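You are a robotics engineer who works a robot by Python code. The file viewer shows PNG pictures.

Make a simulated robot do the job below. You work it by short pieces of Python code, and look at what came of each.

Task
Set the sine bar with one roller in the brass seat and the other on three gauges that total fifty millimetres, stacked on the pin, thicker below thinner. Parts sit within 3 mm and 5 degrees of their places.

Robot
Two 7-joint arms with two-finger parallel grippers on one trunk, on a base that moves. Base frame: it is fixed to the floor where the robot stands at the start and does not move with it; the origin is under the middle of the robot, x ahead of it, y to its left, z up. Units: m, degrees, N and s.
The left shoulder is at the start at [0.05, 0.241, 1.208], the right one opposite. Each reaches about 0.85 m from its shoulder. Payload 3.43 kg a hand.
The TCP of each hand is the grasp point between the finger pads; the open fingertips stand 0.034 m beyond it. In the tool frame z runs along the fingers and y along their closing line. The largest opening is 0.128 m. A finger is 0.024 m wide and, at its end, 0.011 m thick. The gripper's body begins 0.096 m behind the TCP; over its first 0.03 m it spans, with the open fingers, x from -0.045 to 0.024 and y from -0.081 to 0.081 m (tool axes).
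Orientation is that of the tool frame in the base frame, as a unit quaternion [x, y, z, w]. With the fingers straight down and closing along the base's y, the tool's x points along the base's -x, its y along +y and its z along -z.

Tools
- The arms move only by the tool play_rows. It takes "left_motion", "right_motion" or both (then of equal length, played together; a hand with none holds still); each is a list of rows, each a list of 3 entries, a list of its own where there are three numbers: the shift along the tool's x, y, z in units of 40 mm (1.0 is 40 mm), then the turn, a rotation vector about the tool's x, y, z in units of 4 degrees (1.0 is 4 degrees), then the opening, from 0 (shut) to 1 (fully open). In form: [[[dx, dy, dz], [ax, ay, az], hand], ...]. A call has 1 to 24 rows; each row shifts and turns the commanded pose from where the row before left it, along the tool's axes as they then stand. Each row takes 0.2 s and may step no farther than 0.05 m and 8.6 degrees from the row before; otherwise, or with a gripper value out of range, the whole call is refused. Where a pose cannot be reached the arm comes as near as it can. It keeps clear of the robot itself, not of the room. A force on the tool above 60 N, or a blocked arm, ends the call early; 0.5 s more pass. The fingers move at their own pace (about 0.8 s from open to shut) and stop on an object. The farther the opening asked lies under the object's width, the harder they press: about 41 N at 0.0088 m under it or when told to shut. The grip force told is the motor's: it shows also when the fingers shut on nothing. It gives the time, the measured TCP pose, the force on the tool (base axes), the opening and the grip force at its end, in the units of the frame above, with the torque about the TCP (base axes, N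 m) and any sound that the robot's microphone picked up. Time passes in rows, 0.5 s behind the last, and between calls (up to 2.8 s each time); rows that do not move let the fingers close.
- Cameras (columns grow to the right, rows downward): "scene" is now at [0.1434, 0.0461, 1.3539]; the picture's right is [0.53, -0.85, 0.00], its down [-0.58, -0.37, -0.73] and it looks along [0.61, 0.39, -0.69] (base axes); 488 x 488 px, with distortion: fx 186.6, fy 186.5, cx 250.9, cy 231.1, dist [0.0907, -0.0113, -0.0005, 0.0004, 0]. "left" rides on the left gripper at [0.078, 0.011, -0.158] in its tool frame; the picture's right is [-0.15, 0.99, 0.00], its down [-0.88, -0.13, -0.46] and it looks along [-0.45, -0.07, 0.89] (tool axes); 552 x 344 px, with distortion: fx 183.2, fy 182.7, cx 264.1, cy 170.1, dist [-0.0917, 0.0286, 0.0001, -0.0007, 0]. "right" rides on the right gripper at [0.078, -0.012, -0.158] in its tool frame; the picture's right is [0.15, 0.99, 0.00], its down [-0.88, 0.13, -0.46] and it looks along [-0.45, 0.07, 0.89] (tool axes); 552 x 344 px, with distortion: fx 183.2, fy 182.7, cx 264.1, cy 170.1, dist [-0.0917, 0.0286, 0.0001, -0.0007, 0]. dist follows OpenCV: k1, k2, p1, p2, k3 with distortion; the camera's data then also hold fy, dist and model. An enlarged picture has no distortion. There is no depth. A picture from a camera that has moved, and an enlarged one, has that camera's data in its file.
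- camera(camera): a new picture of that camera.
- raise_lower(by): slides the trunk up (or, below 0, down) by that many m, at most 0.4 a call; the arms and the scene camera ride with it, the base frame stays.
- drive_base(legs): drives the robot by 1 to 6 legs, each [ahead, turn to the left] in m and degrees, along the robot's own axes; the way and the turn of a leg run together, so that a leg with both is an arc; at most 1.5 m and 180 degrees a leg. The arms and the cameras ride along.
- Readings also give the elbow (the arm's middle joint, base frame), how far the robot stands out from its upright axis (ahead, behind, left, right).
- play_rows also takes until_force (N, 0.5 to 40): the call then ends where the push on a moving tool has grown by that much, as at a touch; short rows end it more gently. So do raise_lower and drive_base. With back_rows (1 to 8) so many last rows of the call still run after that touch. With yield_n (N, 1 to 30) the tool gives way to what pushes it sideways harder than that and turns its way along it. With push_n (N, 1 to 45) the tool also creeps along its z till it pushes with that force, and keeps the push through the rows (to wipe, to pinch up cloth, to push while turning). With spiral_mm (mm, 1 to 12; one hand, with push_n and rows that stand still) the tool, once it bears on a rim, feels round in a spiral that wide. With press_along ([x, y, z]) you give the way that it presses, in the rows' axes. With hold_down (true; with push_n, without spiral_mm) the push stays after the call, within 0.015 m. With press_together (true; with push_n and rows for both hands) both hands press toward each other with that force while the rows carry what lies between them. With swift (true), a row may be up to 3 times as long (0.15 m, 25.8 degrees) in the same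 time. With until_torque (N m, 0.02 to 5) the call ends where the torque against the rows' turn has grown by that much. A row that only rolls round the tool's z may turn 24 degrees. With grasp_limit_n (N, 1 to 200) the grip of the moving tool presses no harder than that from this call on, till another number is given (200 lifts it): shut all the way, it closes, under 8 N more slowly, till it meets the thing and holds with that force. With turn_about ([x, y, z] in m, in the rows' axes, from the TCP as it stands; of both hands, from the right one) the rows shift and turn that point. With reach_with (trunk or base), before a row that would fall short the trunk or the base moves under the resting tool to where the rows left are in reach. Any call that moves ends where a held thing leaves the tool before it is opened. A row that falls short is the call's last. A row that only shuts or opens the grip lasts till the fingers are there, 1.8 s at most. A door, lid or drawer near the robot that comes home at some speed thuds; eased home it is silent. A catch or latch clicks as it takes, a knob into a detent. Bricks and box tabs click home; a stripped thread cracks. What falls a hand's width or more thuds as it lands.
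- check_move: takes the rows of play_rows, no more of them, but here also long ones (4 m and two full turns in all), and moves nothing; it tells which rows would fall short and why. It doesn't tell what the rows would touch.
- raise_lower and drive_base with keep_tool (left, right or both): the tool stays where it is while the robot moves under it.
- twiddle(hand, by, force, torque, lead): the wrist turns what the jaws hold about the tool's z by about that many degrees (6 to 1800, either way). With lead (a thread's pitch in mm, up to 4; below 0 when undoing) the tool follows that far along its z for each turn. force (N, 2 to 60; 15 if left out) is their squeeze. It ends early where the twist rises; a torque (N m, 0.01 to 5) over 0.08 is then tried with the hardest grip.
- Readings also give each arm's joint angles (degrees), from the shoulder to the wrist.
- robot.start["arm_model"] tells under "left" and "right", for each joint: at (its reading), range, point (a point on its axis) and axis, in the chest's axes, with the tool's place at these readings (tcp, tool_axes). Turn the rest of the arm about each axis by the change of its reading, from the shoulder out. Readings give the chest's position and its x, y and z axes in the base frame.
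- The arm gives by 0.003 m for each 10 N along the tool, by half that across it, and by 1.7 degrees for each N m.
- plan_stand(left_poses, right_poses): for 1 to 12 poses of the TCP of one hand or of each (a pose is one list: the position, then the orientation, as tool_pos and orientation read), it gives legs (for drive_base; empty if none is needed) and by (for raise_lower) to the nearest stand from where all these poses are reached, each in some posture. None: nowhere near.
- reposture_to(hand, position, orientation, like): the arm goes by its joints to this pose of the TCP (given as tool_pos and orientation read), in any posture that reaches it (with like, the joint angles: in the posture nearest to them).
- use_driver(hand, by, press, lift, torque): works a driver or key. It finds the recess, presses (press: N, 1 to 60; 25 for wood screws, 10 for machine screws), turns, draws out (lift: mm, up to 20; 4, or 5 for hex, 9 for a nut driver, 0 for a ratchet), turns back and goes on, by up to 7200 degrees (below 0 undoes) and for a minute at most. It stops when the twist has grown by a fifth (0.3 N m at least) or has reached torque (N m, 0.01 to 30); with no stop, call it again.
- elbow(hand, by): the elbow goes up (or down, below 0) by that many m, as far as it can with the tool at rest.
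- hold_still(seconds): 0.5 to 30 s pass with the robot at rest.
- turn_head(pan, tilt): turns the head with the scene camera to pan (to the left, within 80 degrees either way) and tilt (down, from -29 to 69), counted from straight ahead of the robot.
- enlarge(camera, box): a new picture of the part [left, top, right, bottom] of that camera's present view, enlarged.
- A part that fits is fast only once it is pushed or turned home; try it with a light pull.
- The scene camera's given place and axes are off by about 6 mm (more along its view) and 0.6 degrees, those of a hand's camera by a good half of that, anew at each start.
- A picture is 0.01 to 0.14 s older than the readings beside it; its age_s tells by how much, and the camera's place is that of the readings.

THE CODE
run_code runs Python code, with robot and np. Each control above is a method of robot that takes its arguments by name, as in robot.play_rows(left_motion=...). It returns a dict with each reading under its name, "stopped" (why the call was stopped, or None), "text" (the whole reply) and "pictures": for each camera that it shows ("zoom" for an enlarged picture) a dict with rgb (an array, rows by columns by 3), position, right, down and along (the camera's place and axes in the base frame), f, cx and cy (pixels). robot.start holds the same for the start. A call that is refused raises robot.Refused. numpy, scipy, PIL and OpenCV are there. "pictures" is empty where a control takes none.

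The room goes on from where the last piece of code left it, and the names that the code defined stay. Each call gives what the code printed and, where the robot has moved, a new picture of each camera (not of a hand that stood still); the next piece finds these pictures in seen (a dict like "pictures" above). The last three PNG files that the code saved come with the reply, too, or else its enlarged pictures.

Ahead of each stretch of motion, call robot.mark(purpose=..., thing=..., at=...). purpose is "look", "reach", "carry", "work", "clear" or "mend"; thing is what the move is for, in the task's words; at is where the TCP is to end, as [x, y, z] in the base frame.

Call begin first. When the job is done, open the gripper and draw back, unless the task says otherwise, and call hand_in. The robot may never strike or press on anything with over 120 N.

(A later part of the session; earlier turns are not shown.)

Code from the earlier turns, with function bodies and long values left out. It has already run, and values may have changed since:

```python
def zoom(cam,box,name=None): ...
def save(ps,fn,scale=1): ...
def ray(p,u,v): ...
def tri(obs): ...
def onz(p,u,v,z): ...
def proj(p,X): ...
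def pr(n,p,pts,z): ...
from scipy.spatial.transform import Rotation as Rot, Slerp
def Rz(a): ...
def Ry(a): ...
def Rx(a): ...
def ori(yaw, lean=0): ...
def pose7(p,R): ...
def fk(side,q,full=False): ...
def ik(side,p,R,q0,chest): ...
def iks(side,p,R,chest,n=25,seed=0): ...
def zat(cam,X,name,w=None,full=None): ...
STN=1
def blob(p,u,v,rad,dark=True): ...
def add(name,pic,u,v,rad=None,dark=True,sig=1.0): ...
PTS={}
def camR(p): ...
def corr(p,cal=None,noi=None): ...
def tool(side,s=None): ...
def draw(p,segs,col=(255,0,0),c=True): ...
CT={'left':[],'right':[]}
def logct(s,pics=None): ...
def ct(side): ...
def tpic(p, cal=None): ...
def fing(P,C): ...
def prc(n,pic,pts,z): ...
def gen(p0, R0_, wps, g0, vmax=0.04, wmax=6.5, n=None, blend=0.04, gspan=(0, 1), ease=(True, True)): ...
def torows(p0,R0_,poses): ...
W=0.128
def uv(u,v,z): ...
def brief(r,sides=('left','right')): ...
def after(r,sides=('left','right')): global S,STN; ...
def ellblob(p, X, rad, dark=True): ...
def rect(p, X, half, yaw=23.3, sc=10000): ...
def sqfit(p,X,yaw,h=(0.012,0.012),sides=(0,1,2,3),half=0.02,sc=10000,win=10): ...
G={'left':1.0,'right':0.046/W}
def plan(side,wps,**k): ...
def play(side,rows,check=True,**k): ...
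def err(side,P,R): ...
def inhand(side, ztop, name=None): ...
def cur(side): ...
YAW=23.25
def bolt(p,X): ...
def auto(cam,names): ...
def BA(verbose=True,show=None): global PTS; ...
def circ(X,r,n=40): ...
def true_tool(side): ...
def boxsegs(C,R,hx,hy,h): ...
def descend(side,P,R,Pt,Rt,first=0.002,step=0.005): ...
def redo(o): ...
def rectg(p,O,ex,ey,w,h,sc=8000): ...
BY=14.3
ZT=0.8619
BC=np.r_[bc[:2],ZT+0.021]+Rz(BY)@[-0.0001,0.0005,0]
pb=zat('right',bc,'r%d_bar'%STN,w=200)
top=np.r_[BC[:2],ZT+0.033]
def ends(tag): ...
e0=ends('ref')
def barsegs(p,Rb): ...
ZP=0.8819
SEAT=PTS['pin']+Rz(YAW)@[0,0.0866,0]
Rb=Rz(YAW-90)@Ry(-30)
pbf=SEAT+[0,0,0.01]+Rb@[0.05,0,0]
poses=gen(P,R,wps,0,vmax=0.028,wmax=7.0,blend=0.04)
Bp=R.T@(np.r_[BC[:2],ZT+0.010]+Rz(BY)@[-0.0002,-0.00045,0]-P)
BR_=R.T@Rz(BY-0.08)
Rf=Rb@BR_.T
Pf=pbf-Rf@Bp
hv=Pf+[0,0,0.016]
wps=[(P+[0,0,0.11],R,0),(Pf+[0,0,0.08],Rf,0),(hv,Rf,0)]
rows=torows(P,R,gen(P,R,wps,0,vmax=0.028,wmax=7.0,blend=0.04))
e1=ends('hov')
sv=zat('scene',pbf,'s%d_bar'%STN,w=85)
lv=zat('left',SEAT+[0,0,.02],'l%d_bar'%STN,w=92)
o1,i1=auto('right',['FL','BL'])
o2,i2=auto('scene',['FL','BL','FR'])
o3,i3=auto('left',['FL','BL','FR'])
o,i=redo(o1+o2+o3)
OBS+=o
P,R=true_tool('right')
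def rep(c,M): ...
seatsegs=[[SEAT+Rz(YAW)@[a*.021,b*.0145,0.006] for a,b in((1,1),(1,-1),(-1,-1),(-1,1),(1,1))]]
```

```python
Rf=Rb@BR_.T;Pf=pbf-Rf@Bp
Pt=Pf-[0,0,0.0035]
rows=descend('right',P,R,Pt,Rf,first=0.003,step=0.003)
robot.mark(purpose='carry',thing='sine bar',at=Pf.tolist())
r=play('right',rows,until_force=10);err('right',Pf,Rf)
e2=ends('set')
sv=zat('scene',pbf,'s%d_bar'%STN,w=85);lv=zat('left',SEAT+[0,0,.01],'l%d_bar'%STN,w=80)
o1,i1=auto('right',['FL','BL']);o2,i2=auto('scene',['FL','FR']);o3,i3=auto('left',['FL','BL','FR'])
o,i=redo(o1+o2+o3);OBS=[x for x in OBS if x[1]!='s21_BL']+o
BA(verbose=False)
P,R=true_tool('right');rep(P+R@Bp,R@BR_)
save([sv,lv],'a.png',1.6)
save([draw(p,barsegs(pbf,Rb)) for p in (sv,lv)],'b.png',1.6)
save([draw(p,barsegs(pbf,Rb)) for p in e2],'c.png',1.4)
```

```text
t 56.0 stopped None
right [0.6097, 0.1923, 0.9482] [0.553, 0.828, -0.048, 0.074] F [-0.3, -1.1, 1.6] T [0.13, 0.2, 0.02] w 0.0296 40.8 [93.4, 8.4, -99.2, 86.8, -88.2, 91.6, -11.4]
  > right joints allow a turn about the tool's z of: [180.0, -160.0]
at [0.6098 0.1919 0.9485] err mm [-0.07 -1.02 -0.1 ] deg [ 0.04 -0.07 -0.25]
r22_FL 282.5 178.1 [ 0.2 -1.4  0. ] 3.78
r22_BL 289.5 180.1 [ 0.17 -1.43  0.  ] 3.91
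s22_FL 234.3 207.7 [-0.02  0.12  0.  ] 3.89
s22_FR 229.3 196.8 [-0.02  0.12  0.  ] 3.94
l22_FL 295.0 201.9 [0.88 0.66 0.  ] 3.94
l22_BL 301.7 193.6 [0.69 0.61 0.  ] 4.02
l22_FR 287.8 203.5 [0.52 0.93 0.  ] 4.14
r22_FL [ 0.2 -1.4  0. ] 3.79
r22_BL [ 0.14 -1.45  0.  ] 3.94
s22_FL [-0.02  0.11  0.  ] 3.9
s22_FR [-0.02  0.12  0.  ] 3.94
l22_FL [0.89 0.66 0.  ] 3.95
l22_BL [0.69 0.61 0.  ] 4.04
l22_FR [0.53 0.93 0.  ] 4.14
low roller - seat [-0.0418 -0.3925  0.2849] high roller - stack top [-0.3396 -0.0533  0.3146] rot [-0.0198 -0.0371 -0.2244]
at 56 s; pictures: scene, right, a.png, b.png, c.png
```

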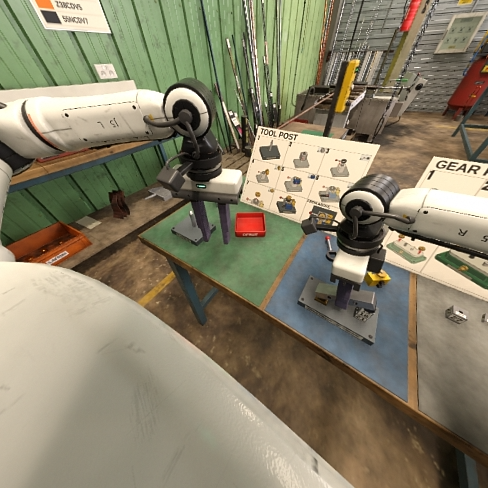

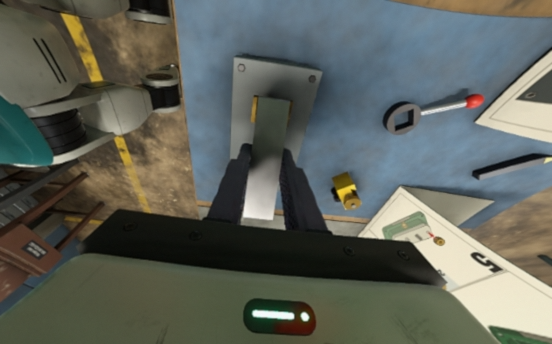

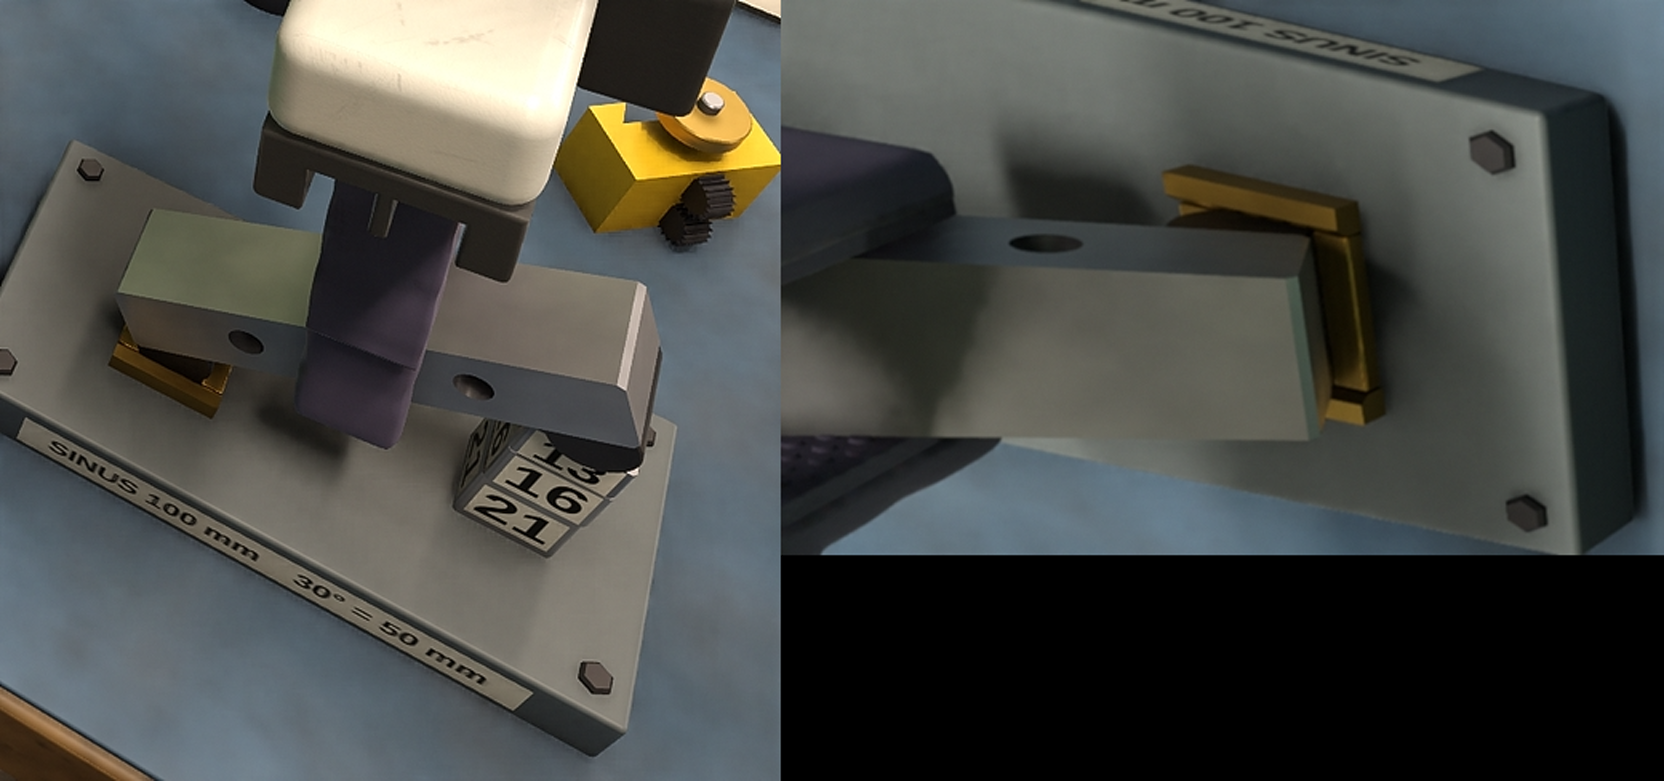

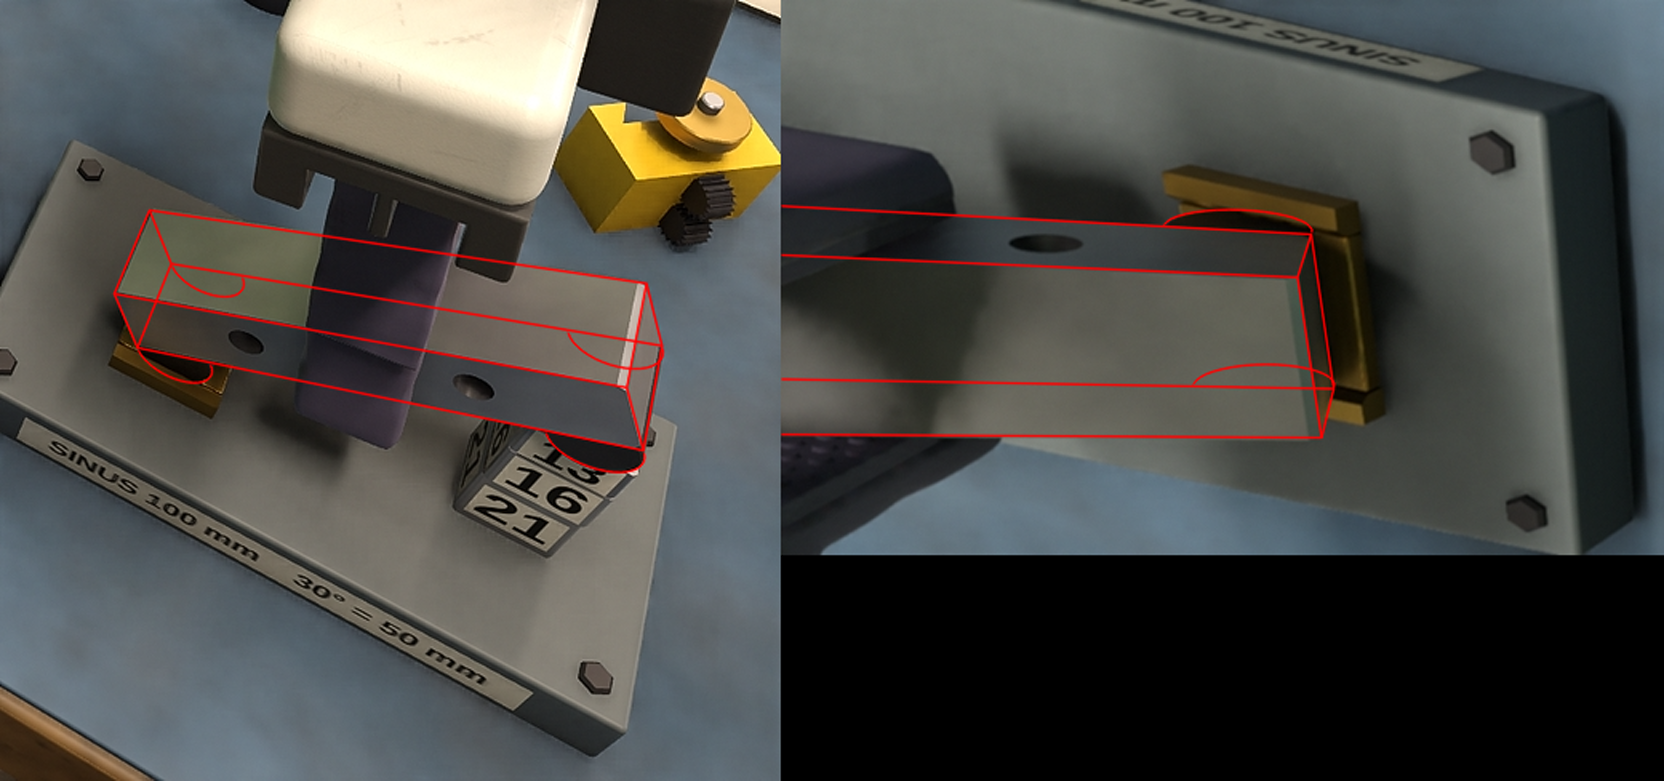

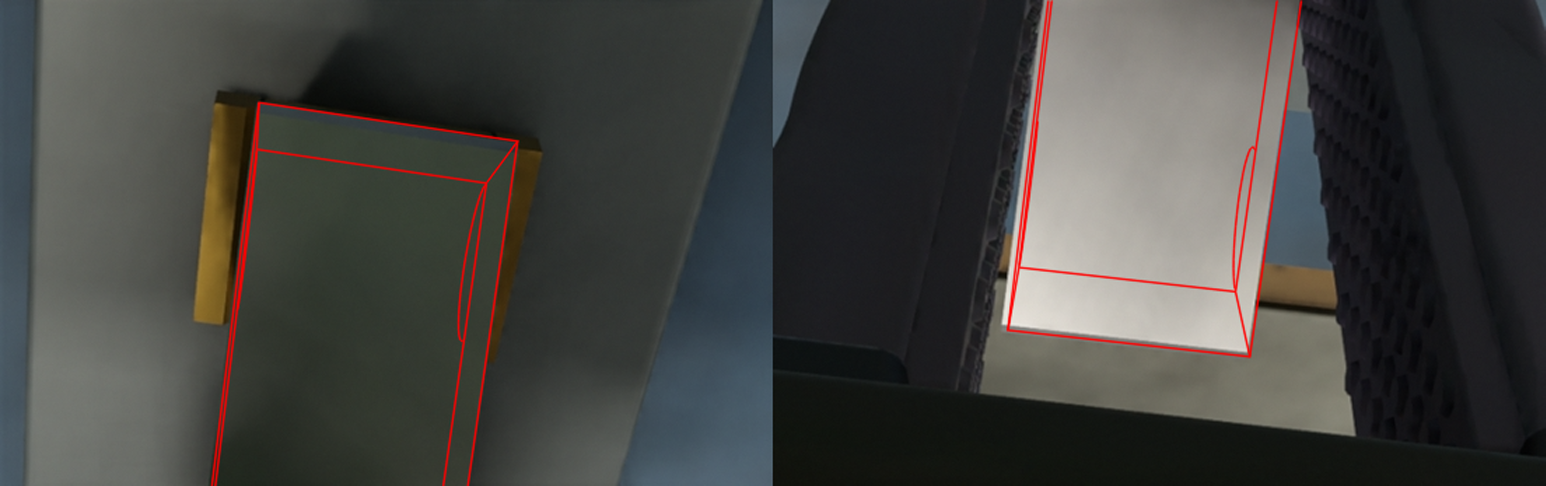

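```python
P,R=cur('right')
park=uv(0.57,-0.20,1.10)
robot.mark(purpose='clear',thing='sine bar',at=park.tolist())
G['right']=0.06/W
rows=[[[0,0,0],[0,0,0],0.06/W]]+plan('right',[(P+[0,0,0.125],ori(YAW-90,5),0.09/W),(park,ori(YAW-70,0),1.0)],vmax=0.04,blend=0.04)
r=play('right',rows)
sv=zat('scene',pbf,'s%d_bar'%STN,w=95);lv=zat('left',pbf,'l%d_bar'%STN,w=150);rv=zat('right',pbf,'r%d_bar'%STN,w=130)
o1,i1=auto('right',['FL','FR']);o2,i2=auto('scene',['FL','FR','BL']);o3,i3=auto('left',['FL','BL','FR'])
o,i=redo(o1+o2+o3);OBS+=o
BA(verbose=False)
save([sv,rv],'a.png',1.6)
st=[]
for z0,hh in((0,.021),(.021,.016),(.037,.013)):st+=boxsegs(np.r_[PTS['pin'][:2],ZP+z0],Rz(YAW),.012,.012,hh)
save([draw(p,barsegs(pbf,Rb)+st) for p in (sv,rv)],'b.png',1.6)
save([draw(lv,barsegs(pbf,Rb)+st)],'c.png',1.6)
```

```text
t 59.8 stopped None
right [0.6022, 0.0437, 1.0975] [0.396, 0.918, -0.002, 0.001] F [0.5, 1.0, 0.4] T [0.0, 0.01, 0.0] w 0.1277 0.0 [103.3, 42.2, -80.9, 115.5, -73.0, 102.0, -34.1]
  > right joints allow a turn about the tool's z of: [210.0, -140.0]
r23_FL 300.2 162.6 [-0.05 -1.1   0.  ] 3.84
r23_FR 284.1 179.3 [-0.07 -0.85  0.  ] 3.77
s23_FL 234.5 207.7 [-0.01  0.21  0.  ] 3.89
s23_FR 229.8 197.0 [0.04 0.2  0.  ] 3.93
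s23_BL 237.9 215.5 [-0.07  0.18  0.  ] 3.91
l23_FL 303.8 202.4 [0.76 0.76 0.  ] 3.91
l23_BL 301.4 194.2 [0.61 0.83 0.  ] 3.98
l23_FR 296.0 202.6 [0.39 0.95 0.  ] 4.15
r23_FL [-0.06 -1.1   0.  ] 3.84
r23_FR [-0.07 -0.85  0.  ] 3.77
s23_FL [-0.01  0.21  0.  ] 3.89
s23_FR [0.04 0.2  0.  ] 3.93
s23_BL [-0.07  0.18  0.  ] 3.92
l23_FL [0.76 0.76 0.  ] 3.92
l23_BL [0.61 0.83 0.  ] 3.98
l23_FR [0.4  0.95 0.  ] 4.15
at 60 s; pictures: scene, right, a.png, b.png, c.png
```

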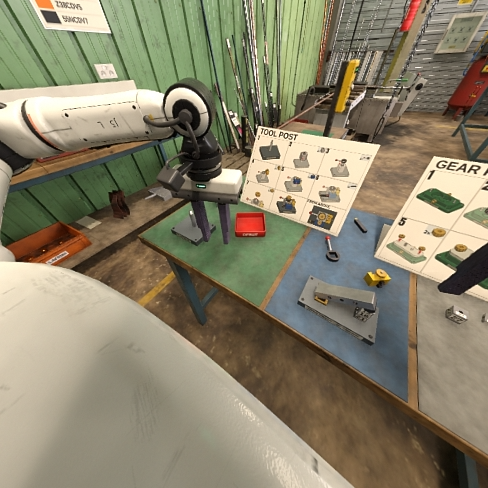

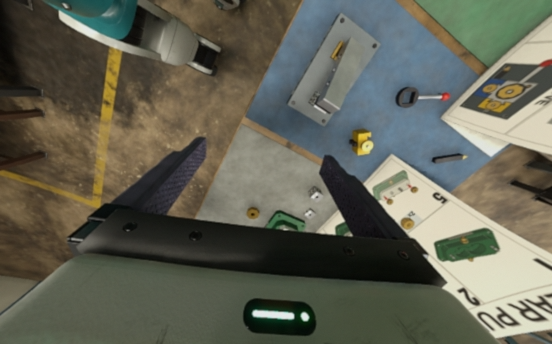

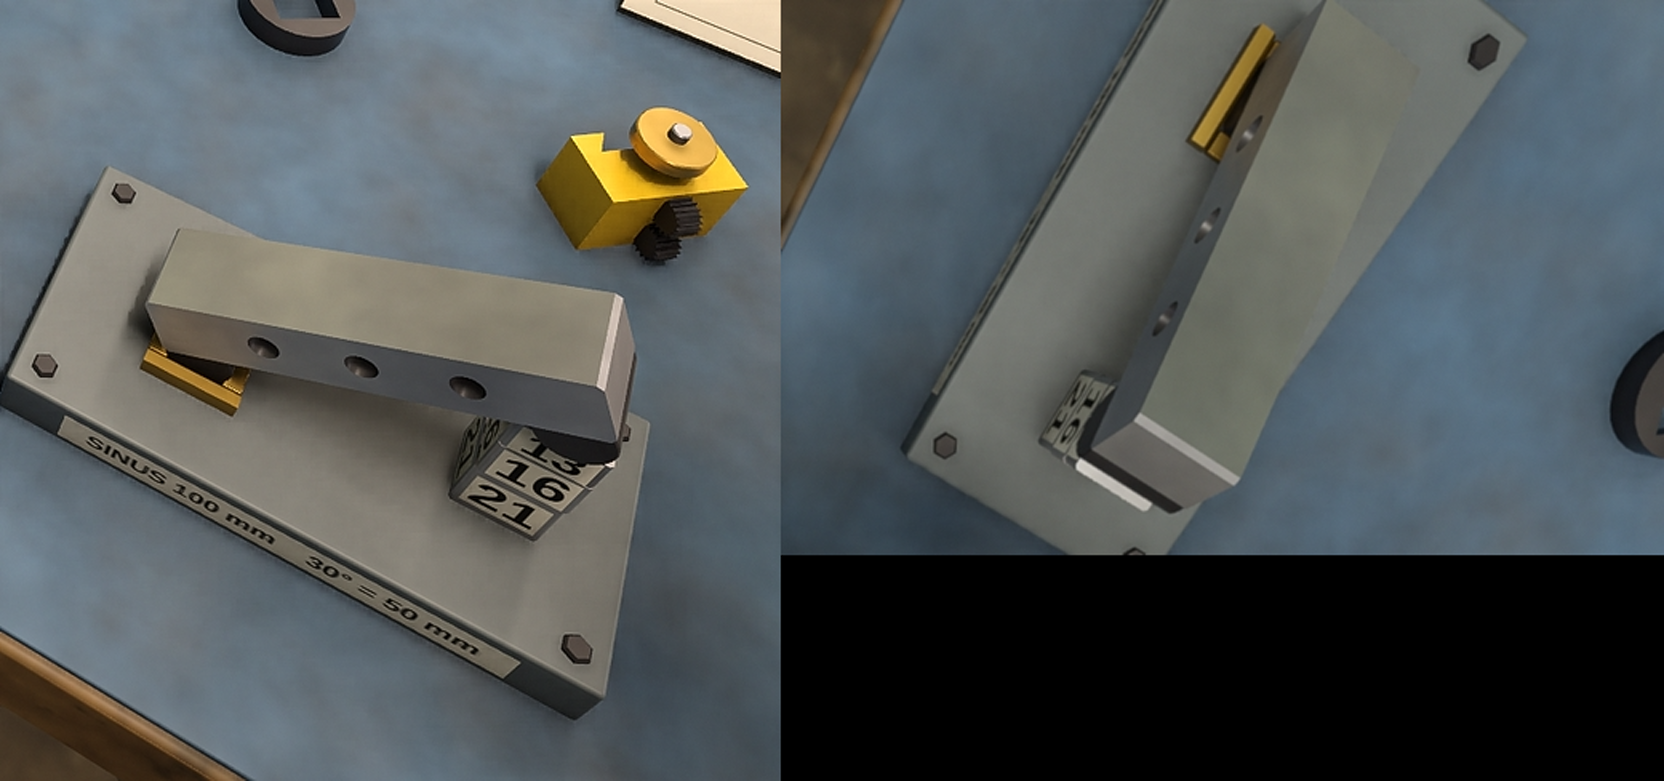

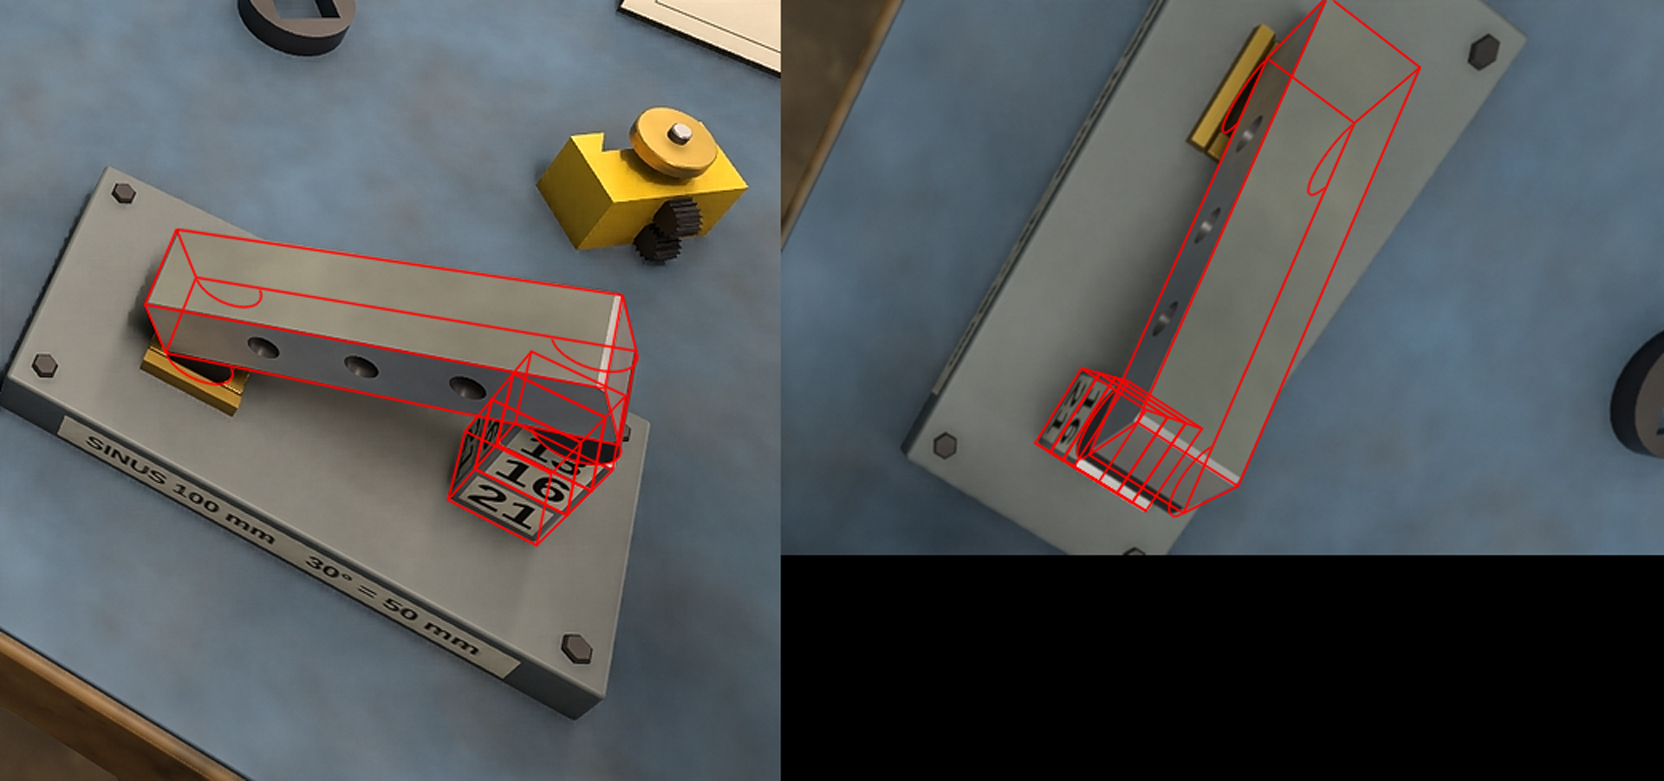

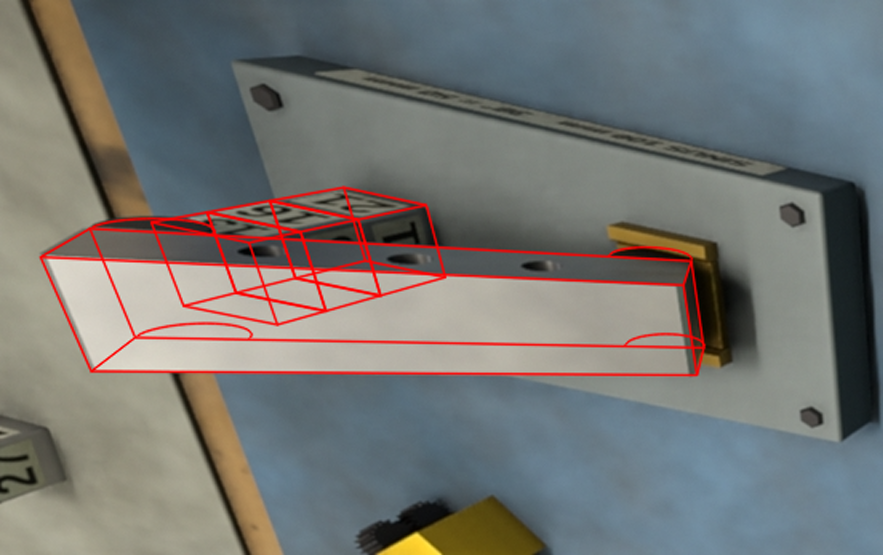

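Request:
hand_in()

```text
Handed in.
```

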